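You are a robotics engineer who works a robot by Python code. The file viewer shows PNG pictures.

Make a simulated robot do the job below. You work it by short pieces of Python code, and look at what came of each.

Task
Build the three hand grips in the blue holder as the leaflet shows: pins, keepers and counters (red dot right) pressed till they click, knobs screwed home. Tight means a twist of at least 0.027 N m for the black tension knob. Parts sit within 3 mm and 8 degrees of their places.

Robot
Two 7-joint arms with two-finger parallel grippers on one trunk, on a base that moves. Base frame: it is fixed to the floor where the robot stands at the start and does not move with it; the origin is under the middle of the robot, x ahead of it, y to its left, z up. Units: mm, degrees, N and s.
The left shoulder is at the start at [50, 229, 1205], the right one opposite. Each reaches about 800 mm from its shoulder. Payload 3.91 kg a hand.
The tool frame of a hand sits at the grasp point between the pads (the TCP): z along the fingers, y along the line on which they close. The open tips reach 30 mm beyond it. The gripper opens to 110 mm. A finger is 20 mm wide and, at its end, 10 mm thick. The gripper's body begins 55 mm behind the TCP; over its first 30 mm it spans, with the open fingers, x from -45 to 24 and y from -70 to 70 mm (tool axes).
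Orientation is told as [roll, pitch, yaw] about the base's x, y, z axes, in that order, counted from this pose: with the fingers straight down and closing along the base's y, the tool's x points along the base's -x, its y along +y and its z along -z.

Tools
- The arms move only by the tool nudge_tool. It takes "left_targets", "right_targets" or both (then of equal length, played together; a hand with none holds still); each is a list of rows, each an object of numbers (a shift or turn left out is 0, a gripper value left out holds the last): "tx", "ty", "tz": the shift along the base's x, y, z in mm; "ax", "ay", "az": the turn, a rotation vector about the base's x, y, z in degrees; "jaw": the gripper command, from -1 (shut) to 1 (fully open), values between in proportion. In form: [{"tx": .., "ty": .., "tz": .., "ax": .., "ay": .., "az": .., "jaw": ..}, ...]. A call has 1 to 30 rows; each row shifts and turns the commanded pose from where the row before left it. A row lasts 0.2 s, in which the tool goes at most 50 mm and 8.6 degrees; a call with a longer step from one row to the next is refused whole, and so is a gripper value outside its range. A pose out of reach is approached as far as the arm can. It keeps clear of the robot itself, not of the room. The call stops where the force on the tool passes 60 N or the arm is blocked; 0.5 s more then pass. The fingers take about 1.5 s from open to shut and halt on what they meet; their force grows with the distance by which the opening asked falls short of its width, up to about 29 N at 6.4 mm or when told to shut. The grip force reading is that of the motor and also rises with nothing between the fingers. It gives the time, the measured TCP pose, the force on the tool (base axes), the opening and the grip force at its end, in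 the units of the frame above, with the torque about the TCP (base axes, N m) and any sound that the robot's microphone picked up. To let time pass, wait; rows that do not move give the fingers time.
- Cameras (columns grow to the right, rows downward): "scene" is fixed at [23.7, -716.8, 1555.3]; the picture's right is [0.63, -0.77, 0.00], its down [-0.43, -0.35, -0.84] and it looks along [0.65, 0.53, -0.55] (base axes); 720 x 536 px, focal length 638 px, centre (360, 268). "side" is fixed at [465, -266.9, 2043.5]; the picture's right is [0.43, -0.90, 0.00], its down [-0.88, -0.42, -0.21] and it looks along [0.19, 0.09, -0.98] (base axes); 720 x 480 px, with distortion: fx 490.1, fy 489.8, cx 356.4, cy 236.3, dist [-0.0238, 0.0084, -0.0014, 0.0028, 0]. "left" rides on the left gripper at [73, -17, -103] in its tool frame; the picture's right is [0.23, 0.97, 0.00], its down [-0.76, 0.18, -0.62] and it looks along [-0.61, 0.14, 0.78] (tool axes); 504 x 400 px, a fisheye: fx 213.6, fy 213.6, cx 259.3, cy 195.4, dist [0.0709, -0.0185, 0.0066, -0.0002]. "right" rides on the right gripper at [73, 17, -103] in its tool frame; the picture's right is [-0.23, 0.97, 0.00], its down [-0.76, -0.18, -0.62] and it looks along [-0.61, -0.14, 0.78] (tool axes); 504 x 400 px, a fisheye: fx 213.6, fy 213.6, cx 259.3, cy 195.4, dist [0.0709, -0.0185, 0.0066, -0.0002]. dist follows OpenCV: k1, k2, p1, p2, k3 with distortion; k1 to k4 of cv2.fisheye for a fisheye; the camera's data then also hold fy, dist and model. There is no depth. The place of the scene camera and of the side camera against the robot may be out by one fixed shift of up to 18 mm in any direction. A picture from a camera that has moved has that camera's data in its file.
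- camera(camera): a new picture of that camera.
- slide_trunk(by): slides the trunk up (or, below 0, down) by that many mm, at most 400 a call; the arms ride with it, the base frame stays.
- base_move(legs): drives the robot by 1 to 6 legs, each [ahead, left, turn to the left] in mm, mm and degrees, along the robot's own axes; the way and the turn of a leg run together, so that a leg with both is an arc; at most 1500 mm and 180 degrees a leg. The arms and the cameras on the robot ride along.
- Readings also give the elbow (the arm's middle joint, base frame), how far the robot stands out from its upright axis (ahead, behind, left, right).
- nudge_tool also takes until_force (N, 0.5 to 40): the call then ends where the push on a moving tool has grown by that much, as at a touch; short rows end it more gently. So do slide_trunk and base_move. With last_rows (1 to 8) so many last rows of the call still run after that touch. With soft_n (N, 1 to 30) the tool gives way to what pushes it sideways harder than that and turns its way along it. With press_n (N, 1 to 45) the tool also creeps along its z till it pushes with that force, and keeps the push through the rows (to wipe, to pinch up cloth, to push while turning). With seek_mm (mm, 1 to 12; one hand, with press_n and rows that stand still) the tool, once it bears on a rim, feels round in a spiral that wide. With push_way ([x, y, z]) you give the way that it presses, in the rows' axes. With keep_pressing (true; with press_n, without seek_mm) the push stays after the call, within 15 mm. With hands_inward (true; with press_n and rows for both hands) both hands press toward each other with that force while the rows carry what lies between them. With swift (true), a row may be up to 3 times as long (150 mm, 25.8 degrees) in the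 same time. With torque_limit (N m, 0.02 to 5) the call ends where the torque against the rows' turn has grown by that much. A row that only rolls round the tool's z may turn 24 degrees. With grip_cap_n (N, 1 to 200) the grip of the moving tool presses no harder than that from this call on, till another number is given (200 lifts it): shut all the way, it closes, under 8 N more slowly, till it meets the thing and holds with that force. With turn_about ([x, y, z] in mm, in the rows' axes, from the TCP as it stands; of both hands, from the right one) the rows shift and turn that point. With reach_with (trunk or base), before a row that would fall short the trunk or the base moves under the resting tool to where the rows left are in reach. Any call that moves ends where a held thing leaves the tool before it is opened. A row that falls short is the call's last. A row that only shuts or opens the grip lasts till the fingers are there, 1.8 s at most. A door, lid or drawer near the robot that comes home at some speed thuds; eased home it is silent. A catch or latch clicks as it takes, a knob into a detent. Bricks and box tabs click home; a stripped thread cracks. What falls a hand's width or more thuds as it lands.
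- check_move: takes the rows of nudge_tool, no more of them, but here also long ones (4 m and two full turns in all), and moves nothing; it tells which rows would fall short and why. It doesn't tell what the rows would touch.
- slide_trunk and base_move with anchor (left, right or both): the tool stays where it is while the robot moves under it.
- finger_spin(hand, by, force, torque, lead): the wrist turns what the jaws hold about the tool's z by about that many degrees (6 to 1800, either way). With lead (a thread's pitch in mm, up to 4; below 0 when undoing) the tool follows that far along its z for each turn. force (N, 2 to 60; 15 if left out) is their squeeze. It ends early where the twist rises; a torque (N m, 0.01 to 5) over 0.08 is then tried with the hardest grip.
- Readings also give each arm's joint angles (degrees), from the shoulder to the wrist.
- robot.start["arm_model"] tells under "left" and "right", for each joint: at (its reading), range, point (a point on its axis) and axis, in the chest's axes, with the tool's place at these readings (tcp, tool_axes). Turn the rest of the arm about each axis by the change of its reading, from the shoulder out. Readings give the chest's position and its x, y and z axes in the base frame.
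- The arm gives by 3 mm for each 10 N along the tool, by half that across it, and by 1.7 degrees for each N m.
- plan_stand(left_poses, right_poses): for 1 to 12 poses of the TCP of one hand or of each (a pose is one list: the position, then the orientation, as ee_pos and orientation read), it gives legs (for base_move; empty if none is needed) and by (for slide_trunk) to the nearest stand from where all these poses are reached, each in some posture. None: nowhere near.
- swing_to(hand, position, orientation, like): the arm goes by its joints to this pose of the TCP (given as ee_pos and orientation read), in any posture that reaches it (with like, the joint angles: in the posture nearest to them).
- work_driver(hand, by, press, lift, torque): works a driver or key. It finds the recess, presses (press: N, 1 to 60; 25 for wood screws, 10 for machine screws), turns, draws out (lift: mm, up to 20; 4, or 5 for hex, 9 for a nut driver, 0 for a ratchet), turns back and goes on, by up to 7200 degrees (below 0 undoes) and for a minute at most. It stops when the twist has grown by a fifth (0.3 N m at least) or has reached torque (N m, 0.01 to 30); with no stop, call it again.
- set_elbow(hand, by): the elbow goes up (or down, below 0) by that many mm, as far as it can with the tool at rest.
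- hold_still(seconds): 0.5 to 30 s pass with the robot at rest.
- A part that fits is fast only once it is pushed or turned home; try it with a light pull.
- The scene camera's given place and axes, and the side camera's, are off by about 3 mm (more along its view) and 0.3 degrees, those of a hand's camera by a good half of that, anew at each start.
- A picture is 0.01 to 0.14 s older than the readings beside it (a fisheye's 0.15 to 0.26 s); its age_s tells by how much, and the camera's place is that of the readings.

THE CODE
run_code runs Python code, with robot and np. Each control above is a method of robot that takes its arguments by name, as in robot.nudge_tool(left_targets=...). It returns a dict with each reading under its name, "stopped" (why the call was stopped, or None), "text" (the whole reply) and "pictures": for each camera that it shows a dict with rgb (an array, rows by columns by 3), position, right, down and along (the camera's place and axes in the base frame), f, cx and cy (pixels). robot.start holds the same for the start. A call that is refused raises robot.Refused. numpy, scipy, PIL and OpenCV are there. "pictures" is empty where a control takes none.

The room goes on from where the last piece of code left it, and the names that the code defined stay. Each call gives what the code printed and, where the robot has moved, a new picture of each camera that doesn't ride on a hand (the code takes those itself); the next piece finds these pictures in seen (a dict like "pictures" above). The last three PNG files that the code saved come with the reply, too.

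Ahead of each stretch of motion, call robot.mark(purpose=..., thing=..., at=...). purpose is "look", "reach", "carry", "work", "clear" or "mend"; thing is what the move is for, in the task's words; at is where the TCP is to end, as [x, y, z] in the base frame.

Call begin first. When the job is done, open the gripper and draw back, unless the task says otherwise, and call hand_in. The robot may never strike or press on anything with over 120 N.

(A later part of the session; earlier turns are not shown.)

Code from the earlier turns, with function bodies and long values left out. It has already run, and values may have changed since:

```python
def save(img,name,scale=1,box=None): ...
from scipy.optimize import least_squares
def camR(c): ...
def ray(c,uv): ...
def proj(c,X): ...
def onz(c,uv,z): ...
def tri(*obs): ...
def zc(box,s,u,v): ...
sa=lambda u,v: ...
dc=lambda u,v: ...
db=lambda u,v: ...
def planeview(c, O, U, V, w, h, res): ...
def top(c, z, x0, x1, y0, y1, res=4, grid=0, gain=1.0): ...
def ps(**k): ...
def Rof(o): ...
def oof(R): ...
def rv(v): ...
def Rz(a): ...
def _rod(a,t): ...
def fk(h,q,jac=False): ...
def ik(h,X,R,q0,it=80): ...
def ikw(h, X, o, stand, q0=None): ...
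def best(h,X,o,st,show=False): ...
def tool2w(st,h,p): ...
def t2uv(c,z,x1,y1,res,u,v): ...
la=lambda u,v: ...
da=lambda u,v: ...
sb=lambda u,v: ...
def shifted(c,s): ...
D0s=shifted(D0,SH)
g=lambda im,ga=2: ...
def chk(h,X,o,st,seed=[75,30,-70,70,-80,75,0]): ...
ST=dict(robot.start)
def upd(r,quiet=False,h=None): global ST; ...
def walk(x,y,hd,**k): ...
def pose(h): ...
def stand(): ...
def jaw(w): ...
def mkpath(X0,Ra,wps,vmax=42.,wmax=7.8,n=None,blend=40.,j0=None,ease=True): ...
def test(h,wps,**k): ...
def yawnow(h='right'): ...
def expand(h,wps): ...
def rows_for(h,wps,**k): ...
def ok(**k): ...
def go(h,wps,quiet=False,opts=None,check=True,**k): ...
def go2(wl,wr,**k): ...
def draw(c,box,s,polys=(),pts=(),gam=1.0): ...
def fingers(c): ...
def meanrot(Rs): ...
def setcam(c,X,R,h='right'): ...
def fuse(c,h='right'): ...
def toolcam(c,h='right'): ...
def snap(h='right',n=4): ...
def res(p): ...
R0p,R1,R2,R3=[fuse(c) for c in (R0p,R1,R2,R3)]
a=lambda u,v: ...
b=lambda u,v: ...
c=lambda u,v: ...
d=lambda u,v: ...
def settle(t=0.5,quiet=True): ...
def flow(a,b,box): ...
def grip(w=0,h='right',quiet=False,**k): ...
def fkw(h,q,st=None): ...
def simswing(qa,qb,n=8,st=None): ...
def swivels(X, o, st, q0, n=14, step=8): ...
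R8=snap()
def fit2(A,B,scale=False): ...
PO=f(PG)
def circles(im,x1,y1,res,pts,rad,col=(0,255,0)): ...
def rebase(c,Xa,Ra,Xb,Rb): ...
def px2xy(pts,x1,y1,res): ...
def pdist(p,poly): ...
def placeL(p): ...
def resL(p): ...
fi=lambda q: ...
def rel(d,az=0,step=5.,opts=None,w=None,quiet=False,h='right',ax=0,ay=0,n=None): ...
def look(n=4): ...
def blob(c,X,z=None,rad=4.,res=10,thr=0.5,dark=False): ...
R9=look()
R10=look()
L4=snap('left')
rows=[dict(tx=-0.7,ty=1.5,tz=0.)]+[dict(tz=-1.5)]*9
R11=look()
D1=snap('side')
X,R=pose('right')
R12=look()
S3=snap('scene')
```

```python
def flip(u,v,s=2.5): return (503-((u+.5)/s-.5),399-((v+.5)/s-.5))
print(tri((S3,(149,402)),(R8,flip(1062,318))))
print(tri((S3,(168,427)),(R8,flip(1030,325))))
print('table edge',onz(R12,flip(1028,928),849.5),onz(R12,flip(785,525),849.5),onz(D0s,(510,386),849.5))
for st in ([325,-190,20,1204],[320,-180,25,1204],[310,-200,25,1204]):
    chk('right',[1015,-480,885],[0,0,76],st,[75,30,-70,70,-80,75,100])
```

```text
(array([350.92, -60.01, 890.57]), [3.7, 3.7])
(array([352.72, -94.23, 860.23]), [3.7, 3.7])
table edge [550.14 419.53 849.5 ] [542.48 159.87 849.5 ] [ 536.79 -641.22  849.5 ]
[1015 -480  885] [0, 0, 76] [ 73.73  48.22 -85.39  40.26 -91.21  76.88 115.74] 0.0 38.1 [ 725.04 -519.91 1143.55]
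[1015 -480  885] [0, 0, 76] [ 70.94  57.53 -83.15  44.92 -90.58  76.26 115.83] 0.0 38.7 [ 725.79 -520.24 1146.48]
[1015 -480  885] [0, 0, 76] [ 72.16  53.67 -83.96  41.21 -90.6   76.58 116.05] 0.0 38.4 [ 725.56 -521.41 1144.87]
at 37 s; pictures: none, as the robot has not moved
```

```python
robot.mark(purpose='reach',thing='orange short handle',at=[1015,-480,945])
r=walk(345,-200,16)
r=go('right',[([1014,-481,950],[0,0,-284],45)])
R13=look()
save(R13['rgb'][::-1,::-1],'a.png',2.5)
save(top(R13,861,950,1060,-570,-410,8,10,1.3),'b.png')
```

```text
time_s: 39.9 | left_ee_pos: [594.6, 231.2, 1129.9] | left_orientation: [-0.1, 0.1, -5.1] | left_wrist_force: [-0.2, -0.5, -0.7] | left_moment: [0.03, 0.02, 0.0] | left_grip_width: 110.2 | left_grip_force: 0.1 | left_joint angles: [114.5, 75.5, -94.0, 118.7, -74.7, 104.2, -156.3] | left_elbow: [331.5, 354.8, 1242.1] | right_ee_pos: [730.8, -78.9, 998.8] | right_orientation: [0.0, 0.3, -105.0] | right_wrist_force: [-0.7, 0.2, 0.0] | right_moment: [0.0, -0.04, 0.01] | right_grip_width: 44.6 | right_grip_force: 0.2 | right_joint angles: [81.7, 16.6, -83.3, 101.3, -97.1, 95.5, 25.0] | right_elbow: [761.8, -378.2, 1164.2] | robot x, y, heading: [344.3, -189.1, 16.1] | chest position: [343.7, -189.5, 1203.3]
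time_s: 45.2 | right_ee_pos: [1014.3, -483.3, 953.5] | right_orientation: [0.3, 0.1, 76.1] | right_wrist_force: [0.5, 1.0, -0.6] | right_moment: [0.0, -0.01, 0.03] | right_grip_width: 44.6 | right_grip_force: 0.1 | right_joint angles: [75.1, 48.7, -72.0, 50.2, -101.6, 89.1, 120.0] | right_elbow: [723.0, -551.7, 1151.4] | right joints allow a turn about the tool's z of: [50.0, -290.0] | robot x, y, heading: [344.3, -189.3, 16.1] | chest position: [343.6, -189.5, 1203.3]
hand [1014.36 -482.42  952.82] [ 0.26  0.06 76.22] F [-0.33, -0.22, -0.16]
at 46 s; pictures: scene, side, a.png, b.png
```

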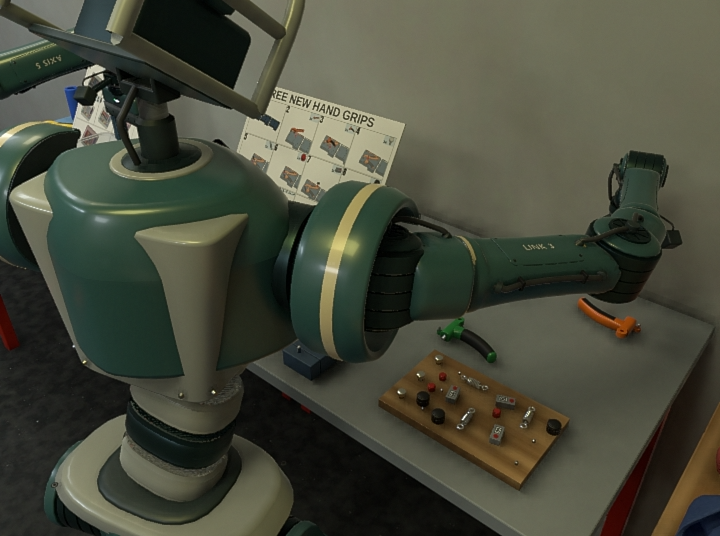

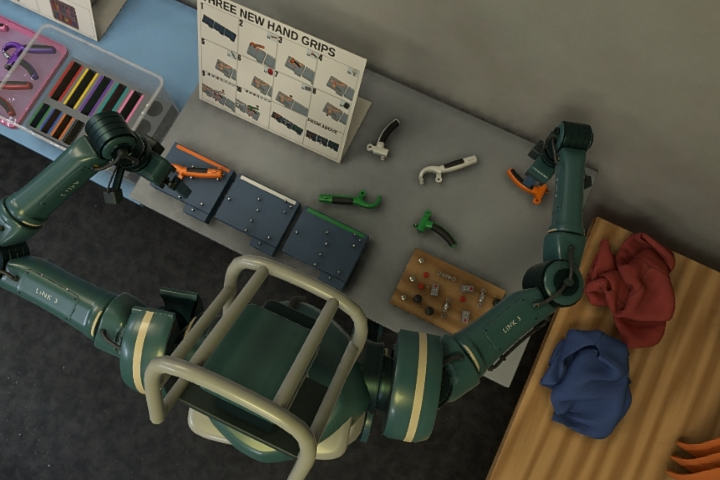

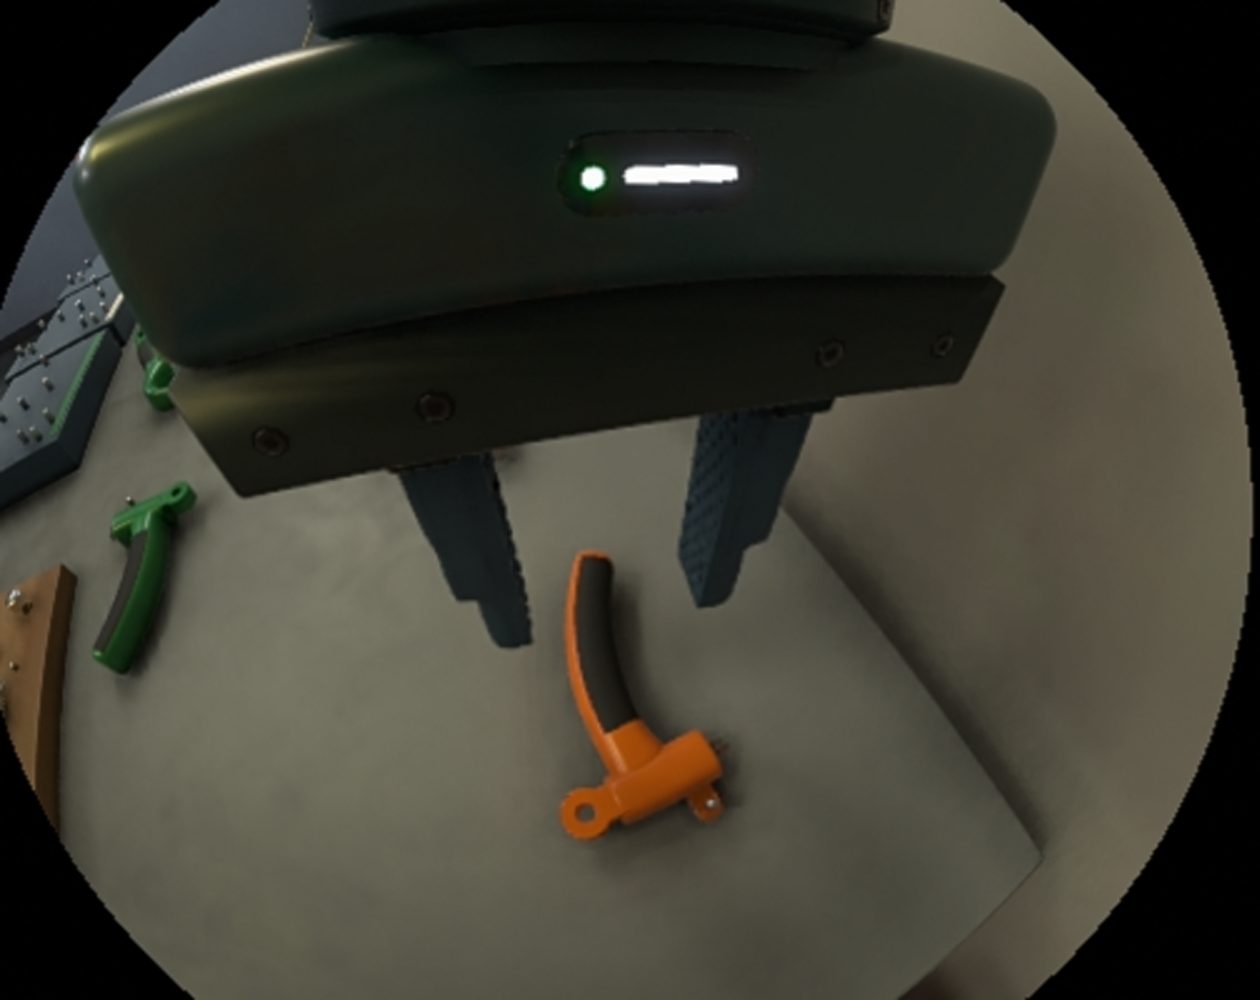

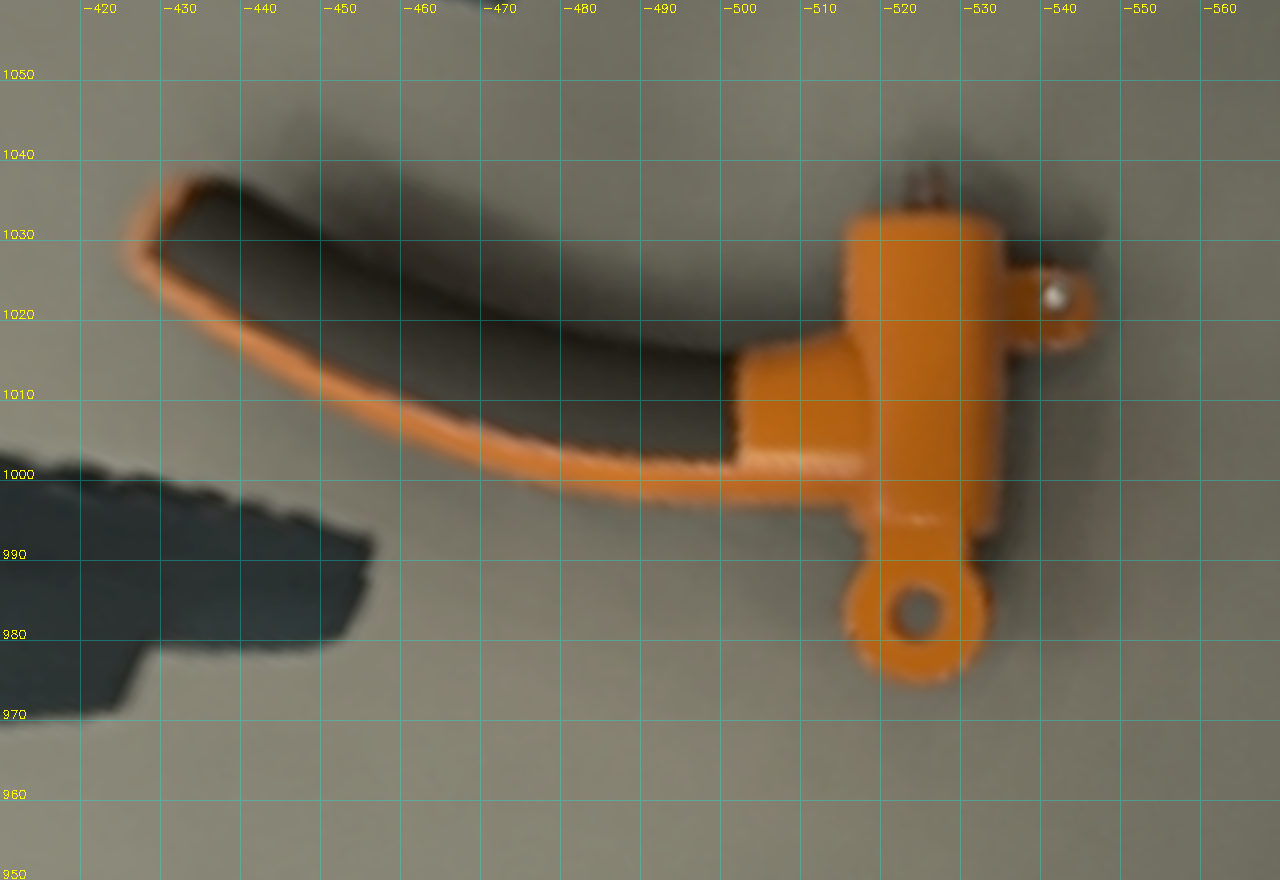

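```python
cvxS=px2xy([(850,503),(800,503),(740,503),(660,502),(580,493),(500,470),(400,430),(320,392),(240,345),(160,293),(130,262)],1060,-410,8)
ccvS=px2xy([(840,330),(790,340),(740,348),(680,348),(600,338),(520,318),(440,295),(360,262),(300,228),(240,187),(205,176)],1060,-410,8)
Xe,e=tri((R13,t2uv(R13,861,1060,-410,8,918,613)),(R2,zc((0,10),8,264,795))); print('eye',Xe,e)
Xp,e=tri((R13,t2uv(R13,861,1060,-410,8,1054,297)),(R2,zc((0,10),8,222,884))); print('post',Xp,e)
eyeS=onz(R13,t2uv(R13,861,1060,-410,8,918,613),872)[:2]; postS=onz(R13,t2uv(R13,861,1060,-410,8,1054,297),869)[:2]; print(eyeS,postS)
def placeS(p): return lambda q:(np.asarray(q)-eyeS)@Rz(p[2])[:2,:2].T+p[:2]
for ye in (304,305,306):
    def resS(p):
        f=placeS(p); o=f(cvxS); i=f(ccvS)
        return np.r_[np.array([pdist(PO[6],o),pdist(PO[7],i),pdist(PO[8],o),pdist(PO[9],i)])-p[3],p[1]-ye]
    s=least_squares(resS,[640,305,179.3,3.8]); print(s.x,s.fun,'post',placeS(s.x)(postS))
fi=lambda q:(np.asarray(q)-s.x[:2])@Rz(s.x[2])[:2,:2]+eyeS
im=top(R13,861,950,1060,-570,-410,8,10,1.3); circles(im,1060,-410,8,fi(PO),3); circles(im,1060,-410,8,np.r_[cvxS,ccvS],0.3,(255,255,0)); save(im,'a.png')
```

```text
eye [ 983.89 -525.5   871.49] [0.8, 0.8]
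post [1022.19 -541.23  868.89] [1.3, 1.3]
[ 983.28 -526.1 ] [1021.18 -542.04]
[638.1  304.   177.92   4.06] [-0.2 -0.2  0.2  0.2 -0. ] post [600.81 321.3 ]
[637.96 305.   178.35   4.07] [-0.2 -0.2  0.2  0.2 -0. ] post [600.53 322.01]
[637.79 306.   178.78   4.08] [-0.2 -0.2  0.2  0.2 -0. ] post [600.24 322.73]
at 46 s; pictures: a.png
```

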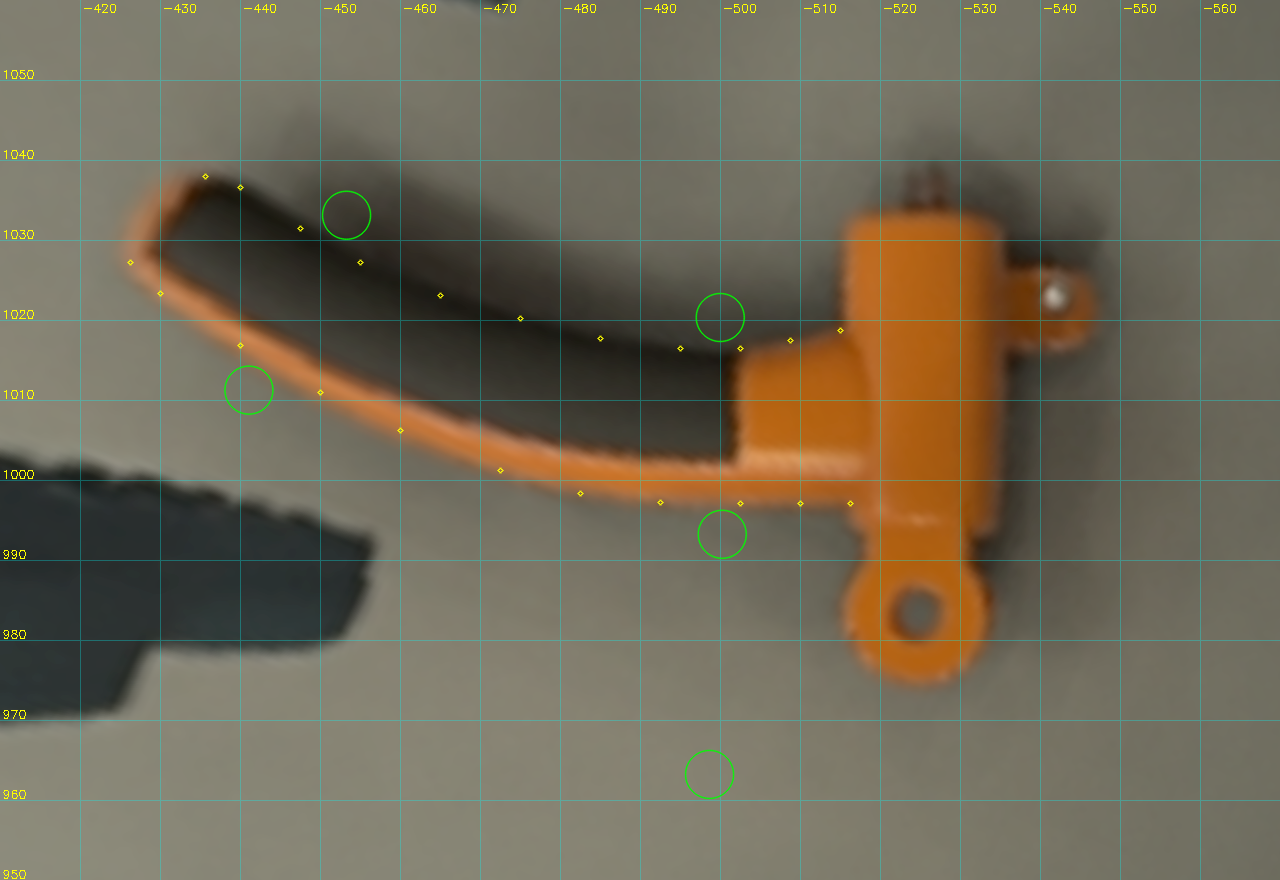

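```python
def here(c): return c['X'],oof(c['R'])
def towards(c,X,yaw):
    d=np.array(X,float)-c['X']; a=(yaw-oof(c['R'])[2]+180)%360-180; return d,a
def descend(c,X,yaw,fast=12.,slow=5.,last=20.,opts=None,w=None,close=False,quiet=False,level=False):
    """sideways correction in the first rows, slower over the last stretch"""
    d,a=towards(c,X,yaw); H=-d[2]; rows=[]
    n1=max(int(np.ceil(max(H-last,0)/fast)),1); h1=max(H-last,0); n2=int(np.ceil((H-h1)/slow))
    k=max(1,min(n1,3)); o=oof(c['R'])
    k=max(k,int(np.ceil(abs(a)/7))); n1=max(n1,k)
    for i in range(n1):
        r_=dict(tz=-h1/n1)
        if i<k: r_.update(tx=d[0]/k,ty=d[1]/k,az=a/k)
        rows.append(r_)
    rows+=[dict(tz=-(H-h1)/n2) for i in range(n2)]
    if w is not None: rows[0]['jaw']=jaw(w)
    if close: rows+=[{'tz':0.},{'jaw':-1.}]
    r=upd(robot.nudge_tool(right_targets=[{k_:float(v) for k_,v in r_.items()} for r_ in rows],**(opts or {})),h='right',quiet=quiet)
    if r['stopped']: print('STOPPED',r['stopped'])
    return r
robot.mark(purpose='reach',thing='orange short handle',at=[1009.6,-478,884])
r=descend(R13,[1009.6,-478,884],75.5,w=40)
R14=look()
save(top(R14,861,950,1060,-570,-410,8,10,1.3),'a.png')
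```

```text
time_s: 47.8 | right_ee_pos: [1008.9, -479.0, 883.1] | right_orientation: [0.1, -0.4, 75.2] | right_wrist_force: [0.0, 0.0, -0.6] | right_moment: [0.05, -0.02, -0.03] | right_grip_width: 39.9 | right_grip_force: 0.0 | right_joint angles: [68.1, 46.8, -72.5, 47.7, -101.6, 80.9, 120.4] | right_elbow: [721.5, -541.2, 1124.8] | right joints allow a turn about the tool's z of: [50.0, -290.0] | robot x, y, heading: [344.3, -189.3, 16.1] | chest position: [343.7, -189.5, 1203.3]
hand [1008.99 -478.33  883.61] [ 0.03 -0.34 75.21] F [-0.08, -0.35, -0.25]
at 48 s; pictures: scene, side, a.png
```

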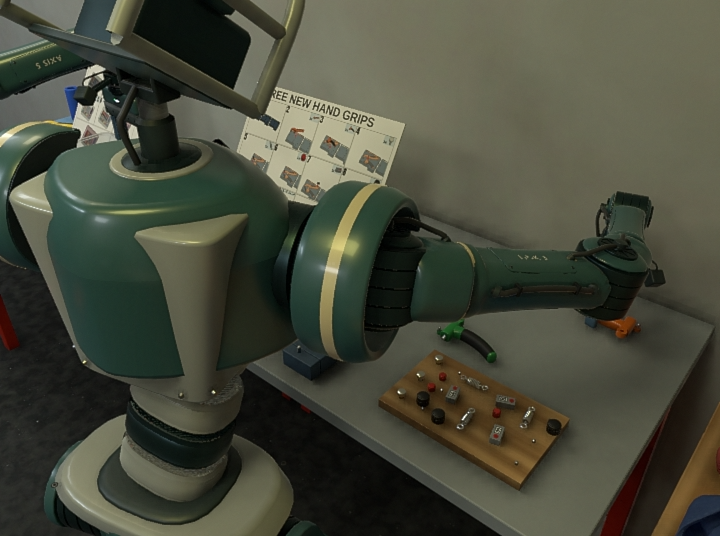

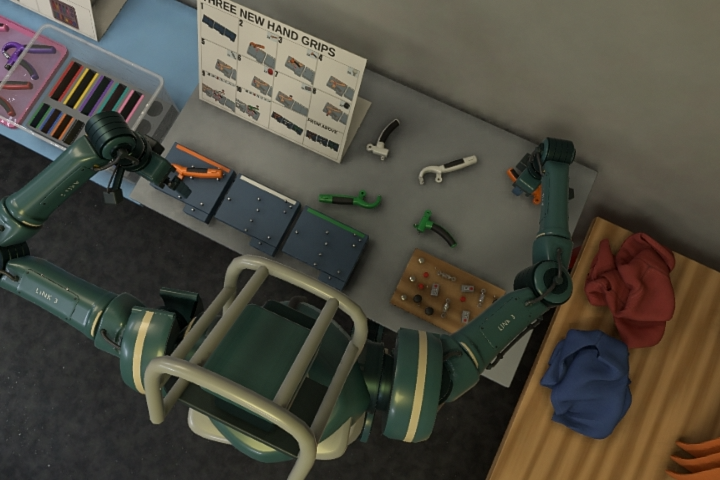

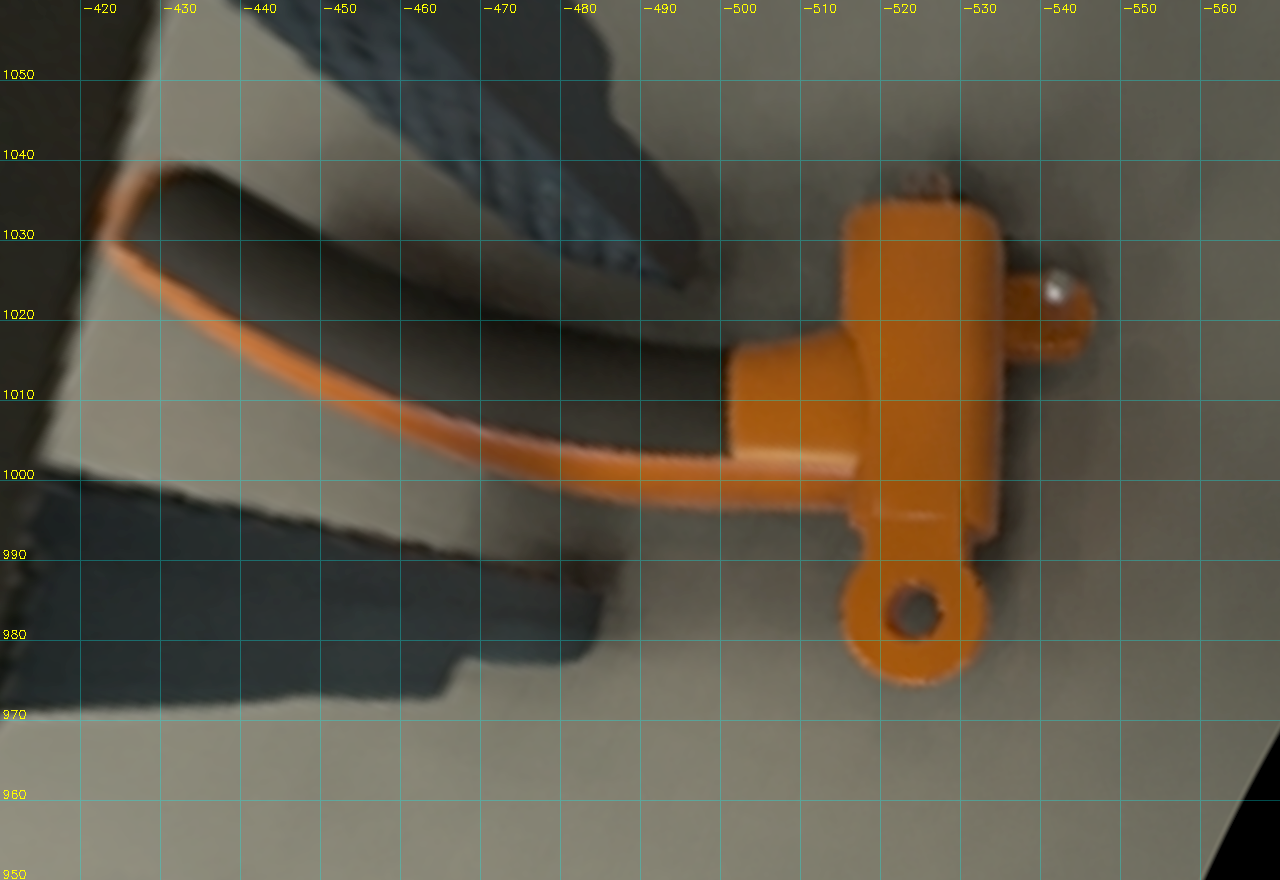

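```python
r=grip(0); R15=look()
def in_stand(X,yaw,s_to,s_now=None):
    """where the hand must be now so that it is at X, yaw after walking to s_to"""
    s=s_now or ST['robot x, y, heading']
    p=Rz(s[2]-s_to[2])@(np.array(X,float)-[s_to[0],s_to[1],0])+[s[0],s[1],0]
    return p,yaw+s[2]-s_to[2]
BO=[232,200,6]
p,yw=in_stand([612,257,985],-106,BO); print(p,yw)
robot.mark(purpose='carry',thing='orange short handle',at=[612,257,950])
X,_=pose('right')
r=go('right',[(X+[0,0,50],[0,0,-281]),([900,-330,990],[0,0,-215]),(p,[0,0,yw])])
r=walk(*BO)
R16=look()
save(top(R15,861,950,1060,-570,-410,8,10,1.3),'a.png')
save(circles(top(R16,891,560,720,190,390,6,10,1.3),720,390,6,PO,3),'b.png')
```

```text
time_s: 49.1 | right_ee_pos: [1008.9, -478.8, 883.3] | right_orientation: [0.1, -0.4, 75.2] | right_wrist_force: [0.2, 0.0, 0.8] | right_mean force: [0.36, 0.17, 0.2] | right_moment: [0.01, 0.0, -0.01] | right_grip_width: 19.5 | right_grip_force: 28.6 | right_joint angles: [68.1, 46.8, -72.5, 47.7, -101.6, 80.9, 120.4] | right_elbow: [721.5, -541.2, 1124.8] | right joints allow a turn about the tool's z of: [50.0, -290.0] | robot x, y, heading: [344.3, -189.3, 16.1] | chest position: [343.7, -189.5, 1203.3]
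hand [1008.99 -478.23  883.71] [ 0.02 -0.34 75.21] F [0.2, 0.1, 0.0]
[708.42 -66.54 985.  ] -95.9
time_s: 55.3 | right_ee_pos: [709.0, -64.9, 984.4] | right_orientation: [-0.3, 0.6, -95.5] | right_wrist_force: [0.3, 1.0, 1.0] | right_moment: [0.04, -0.03, 0.0] | right_grip_width: 19.5 | right_grip_force: 29.4 | right_joint angles: [79.5, 13.6, -84.5, 102.0, -99.4, 94.3, 19.3] | right_elbow: [760.4, -363.4, 1153.8] | right joints allow a turn about the tool's z of: [160.0, -190.0] | robot x, y, heading: [344.3, -189.3, 16.1] | chest position: [343.2, -189.1, 1206.1]
time_s: 59.4 | left_ee_pos: [554.5, 568.3, 1130.4] | left_orientation: [-0.1, 0.1, -15.5] | left_wrist_force: [-0.3, 0.5, -0.5] | left_moment: [-0.01, -0.02, -0.01] | left_grip_width: 110.2 | left_grip_force: 0.0 | left_joint angles: [114.2, 75.6, -94.2, 118.9, -75.0, 103.8, -156.4] | left_elbow: [320.1, 735.6, 1246.8] | right_ee_pos: [613.2, 258.3, 984.4] | right_orientation: [0.0, 0.5, -106.0] | right_wrist_force: [0.0, 0.6, -1.0] | right_moment: [-0.03, 0.0, 0.03] | right_grip_width: 19.5 | right_grip_force: 29.0 | right_joint angles: [79.6, 13.5, -84.7, 102.1, -99.5, 94.4, 19.5] | right_elbow: [609.8, -41.8, 1151.3] | robot x, y, heading: [233.9, 203.7, 6.1] | chest position: [232.4, 201.9, 1205.3]
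hand [612.97 258.35 984.25] [  -0.04    0.48 -106.05] F [0.09, 0.05, -0.44]
at 60 s; pictures: scene, side, a.png, b.png
```

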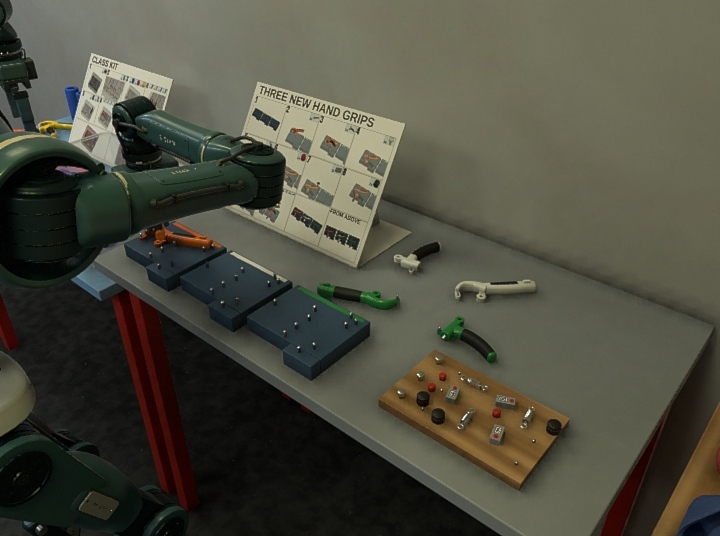

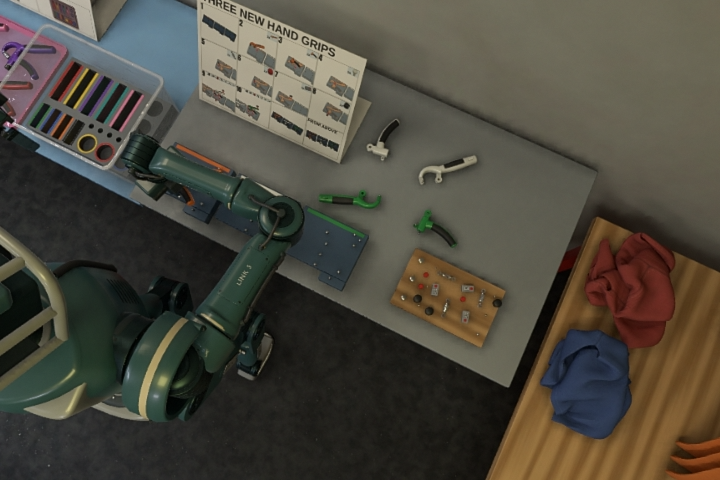

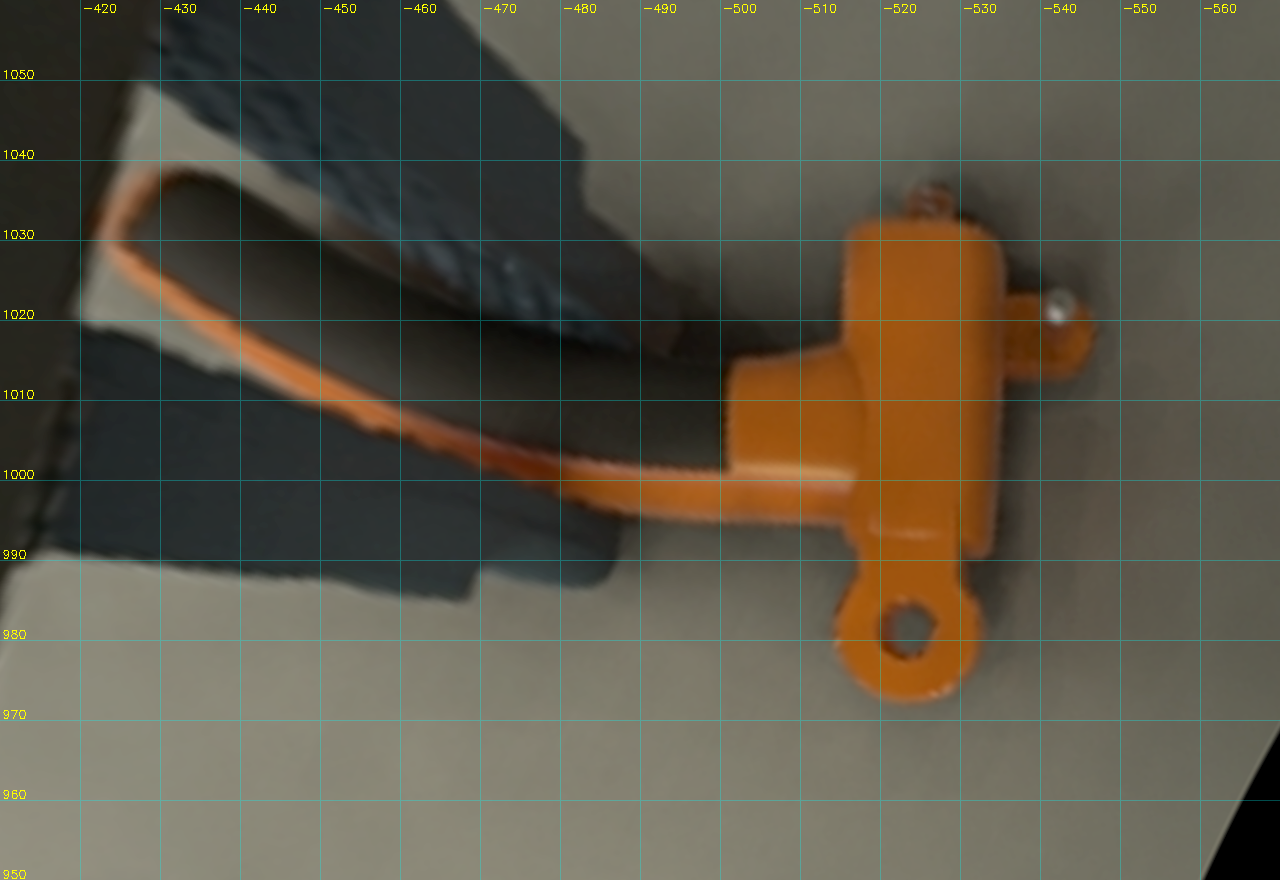

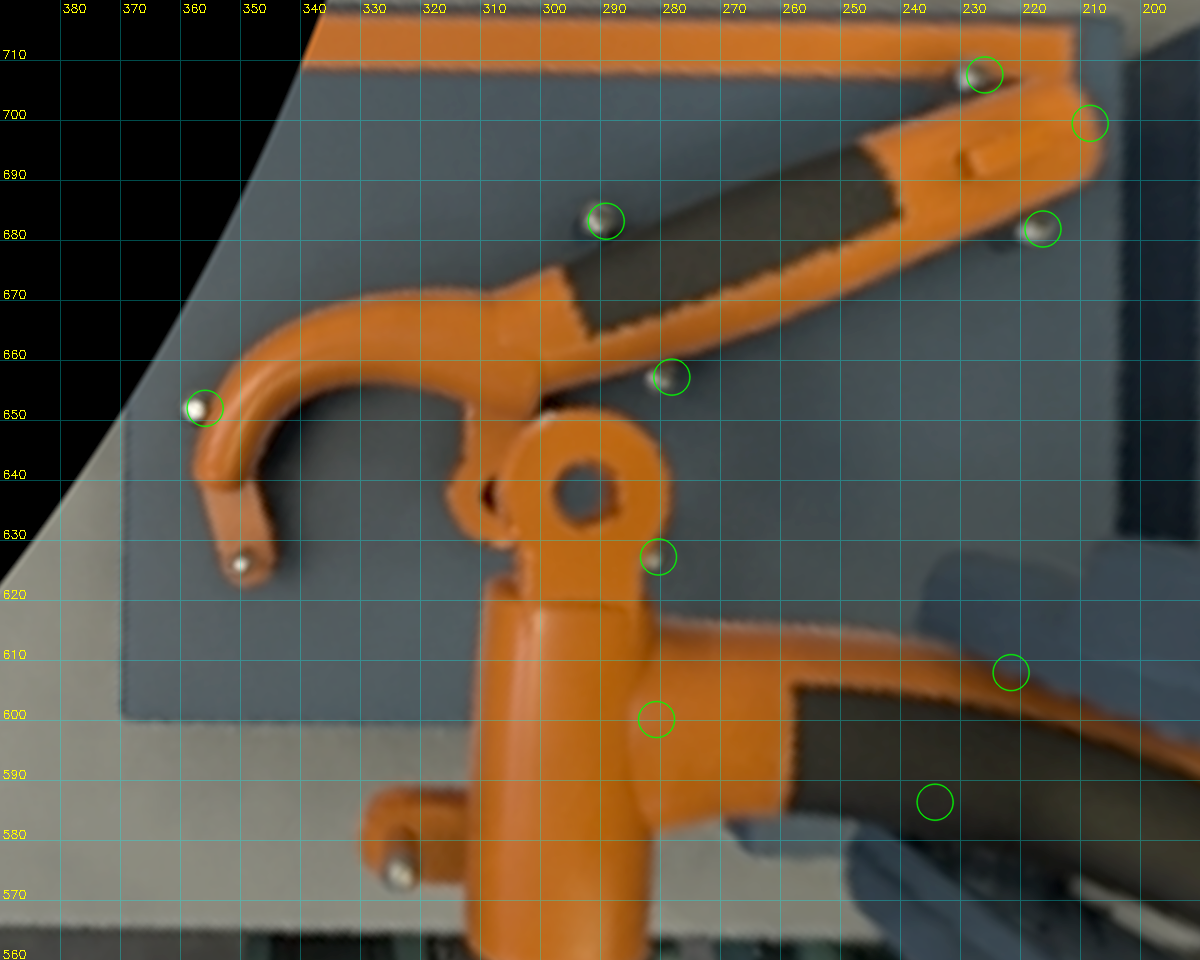

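```python
def intool(c,X): return (np.asarray(X,float)-c['X'])@c['R']
def inworld(c,p): return np.asarray(p,float)@c['R'].T+c['X']
eS_t=intool(R15,onz(R15,t2uv(R15,861,1060,-410,8,908,629),872)); pS_t=intool(R15,onz(R15,t2uv(R15,861,1060,-410,8,1058,306),869))
print(eS_t,pS_t,np.linalg.norm((eS_t-pS_t)[:2]),np.linalg.norm(eyeS-postS))
def hdg(v): return np.degrees(np.arctan2(v[1],v[0]))
HS=hdg(postS-eyeS)+178.4   # wanted heading eye->post in the bay
e,p=inworld(R16,eS_t),inworld(R16,pS_t); print(e,p,hdg(p-e),HS)
a=(HS-hdg(p-e)+180)%360-180
tgt=np.array([637.7,306.3])
Xn=np.r_[tgt+Rz(a)[:2,:2]@(R16['X']-e)[:2],932]; print(Xn,a)
save(draw(R16,(170,30,330,200),6,pts=[e,p],gam=1.3),'a.png')
r=descend(R16,Xn,oof(R16['R'])[2]+a,fast=10,last=10)
R17=look()
e,p=inworld(R17,eS_t),inworld(R17,pS_t); print(e,p,hdg(p-e))
save(circles(circles(top(R17,891,560,720,190,390,6,10,1.3),720,390,6,PO,3),720,390,6,[e],3.3,(255,255,0)),'b.png')
```

```text
[52.83 15.25 11.41] [ 59.64 -25.79  14.35] 41.59957548602934 41.110495648539036
[642.25 304.99 973.28] [604.7  322.91 970.42] 154.4956713417604 155.6010024087991
[609.33 259.1  932.  ] 1.1053310670386907
time_s: 61.6 | right_ee_pos: [610.7, 257.6, 930.7] | right_orientation: [0.0, 0.5, -105.1] | right_wrist_force: [0.7, 0.2, 0.0] | right_moment: [-0.03, -0.02, 0.02] | right_grip_width: 19.5 | right_grip_force: 29.2 | right_joint angles: [74.9, 13.5, -89.2, 100.6, -105.0, 89.6, 17.8] | right_elbow: [604.5, -47.0, 1128.2] | right joints allow a turn about the tool's z of: [160.0, -190.0] | robot x, y, heading: [233.9, 204.0, 6.1] | chest position: [233.2, 201.3, 1205.4]
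hand [610.47 257.93 931.38] [   0.02    0.43 -105.08] F [-0.16, -0.31, -0.39]
[638.96 305.06 920.37] [601.11 322.33 917.46] 155.46962066719664
at 62 s; pictures: scene, side, a.png, b.png
```

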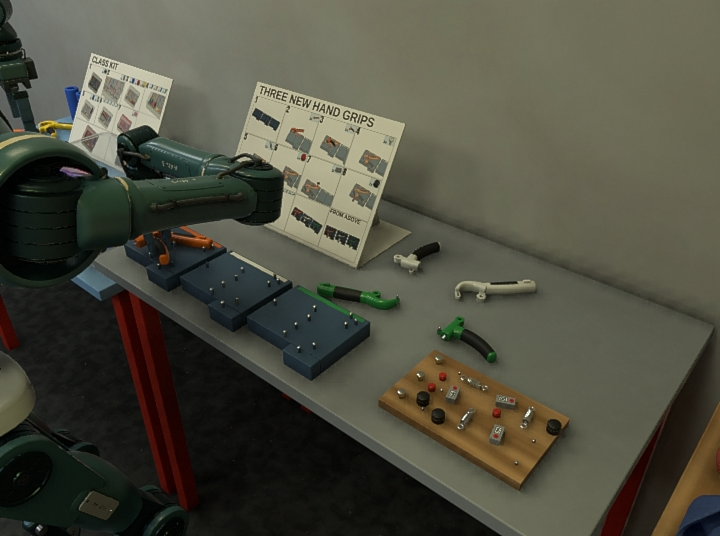

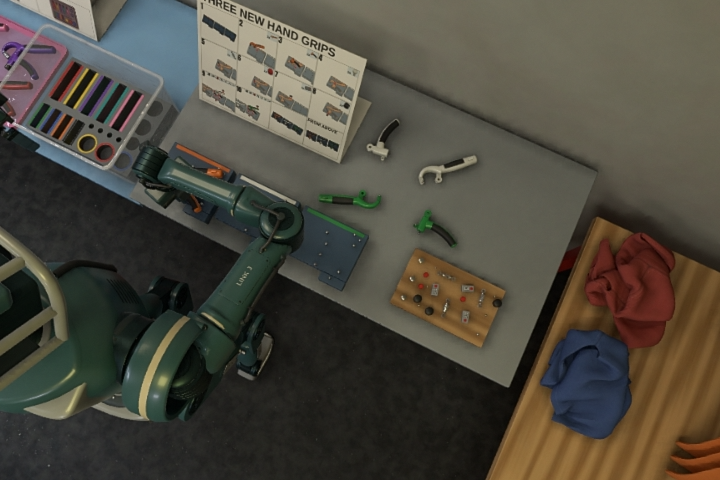

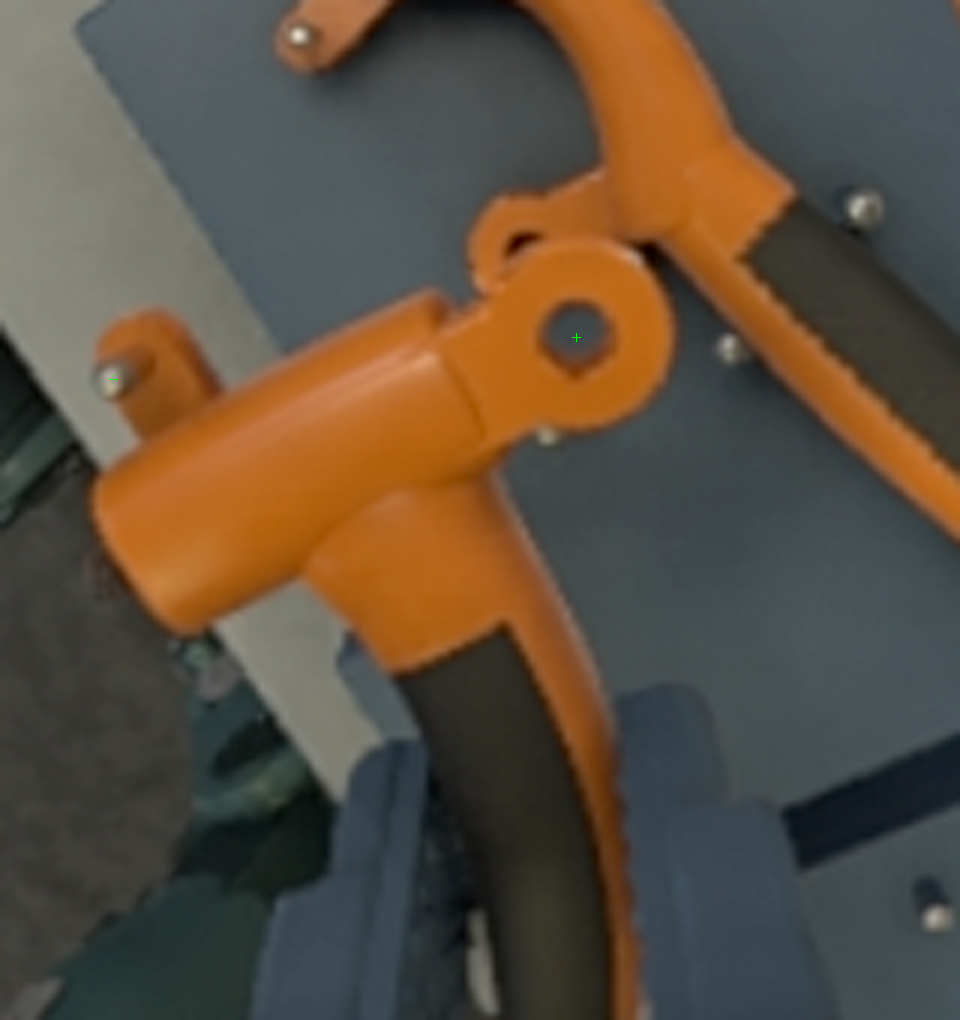

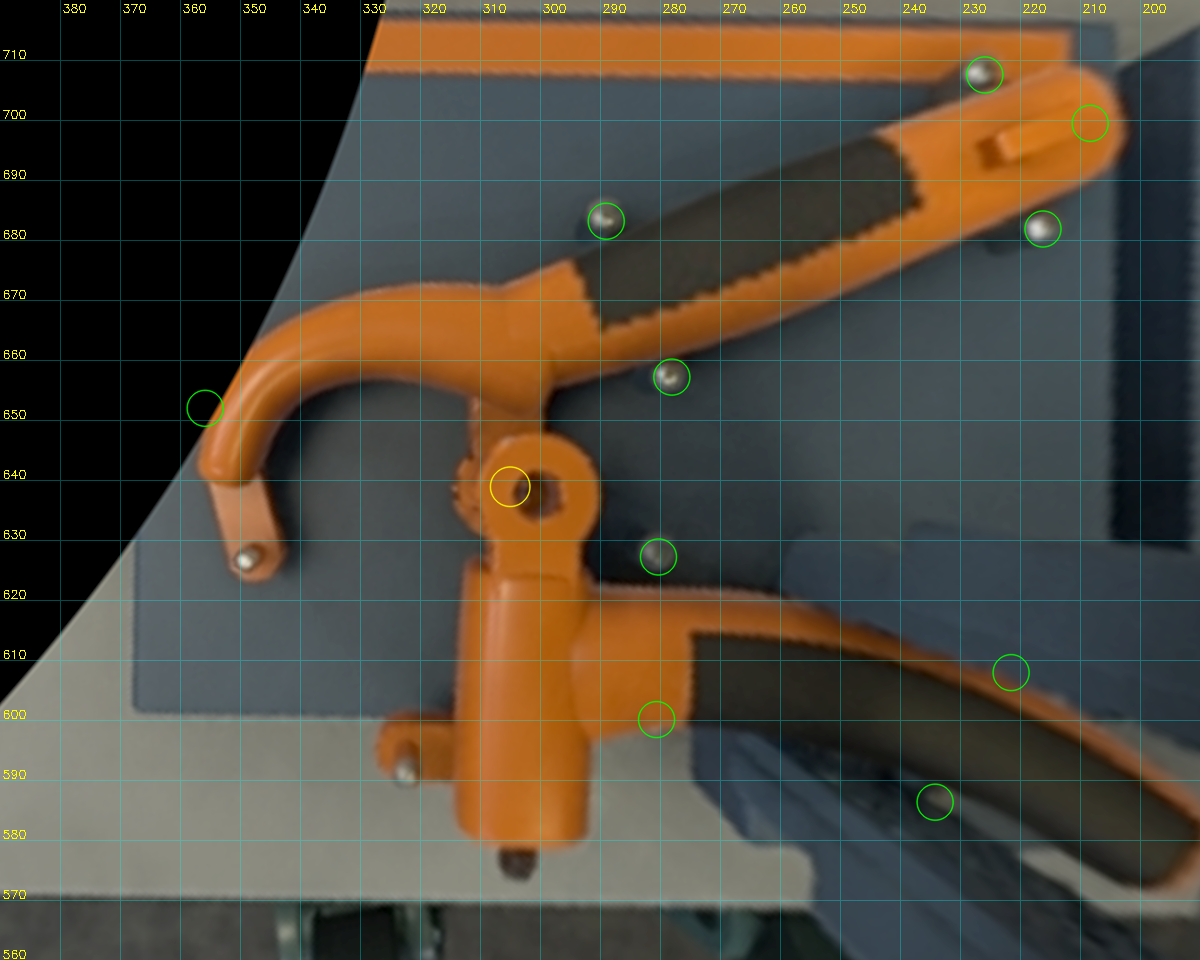

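```python
robot.mark(purpose='carry',thing='orange short handle',at=[609.3,258.4,916])
rows=[dict(tx=-1.2,ty=0.5,tz=-1.5)]+[dict(tz=-1.7)]*10
r=upd(robot.nudge_tool(right_targets=rows,until_force=4),h='right')
R18=look()
e,p=inworld(R18,eS_t),inworld(R18,pS_t); print(e,p,hdg(p-e))
save(draw(R18,(170,30,330,200),6,pts=[e,p],gam=1.3),'a.png')
save(circles(circles(top(R18,891,560,720,190,390,6,10,1.3),720,390,6,PO,3),720,390,6,[e],3.3,(255,255,0)),'b.png')
```

```text
time_s: 64.3 | right_ee_pos: [607.0, 258.9, 922.8] | right_orientation: [0.1, 0.5, -105.0] | right_wrist_force: [1.5, 0.3, 0.5] | right_moment: [-0.02, 0.02, 0.01] | right_grip_width: 19.5 | right_grip_force: 28.8 | right_joint angles: [74.1, 13.4, -90.0, 100.4, -106.0, 88.8, 17.9] | right_elbow: [605.7, -41.0, 1123.6] | right joints allow a turn about the tool's z of: [170.0, -190.0] | robot x, y, heading: [233.9, 204.0, 6.1] | chest position: [233.1, 201.3, 1205.4] | stopped in row 8 (right hand): the force on the tool changed by as much as was asked; the commanded pose now lies on the row's line, as far along as the tool got
hand [607.45 258.37 922.52] [   0.02    0.43 -105.01] F [0.99, -0.45, 0.5]
[635.89 305.53 911.52] [598.02 322.75 908.61] 155.53986282874536
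at 65 s; pictures: scene, side, a.png, b.png
```

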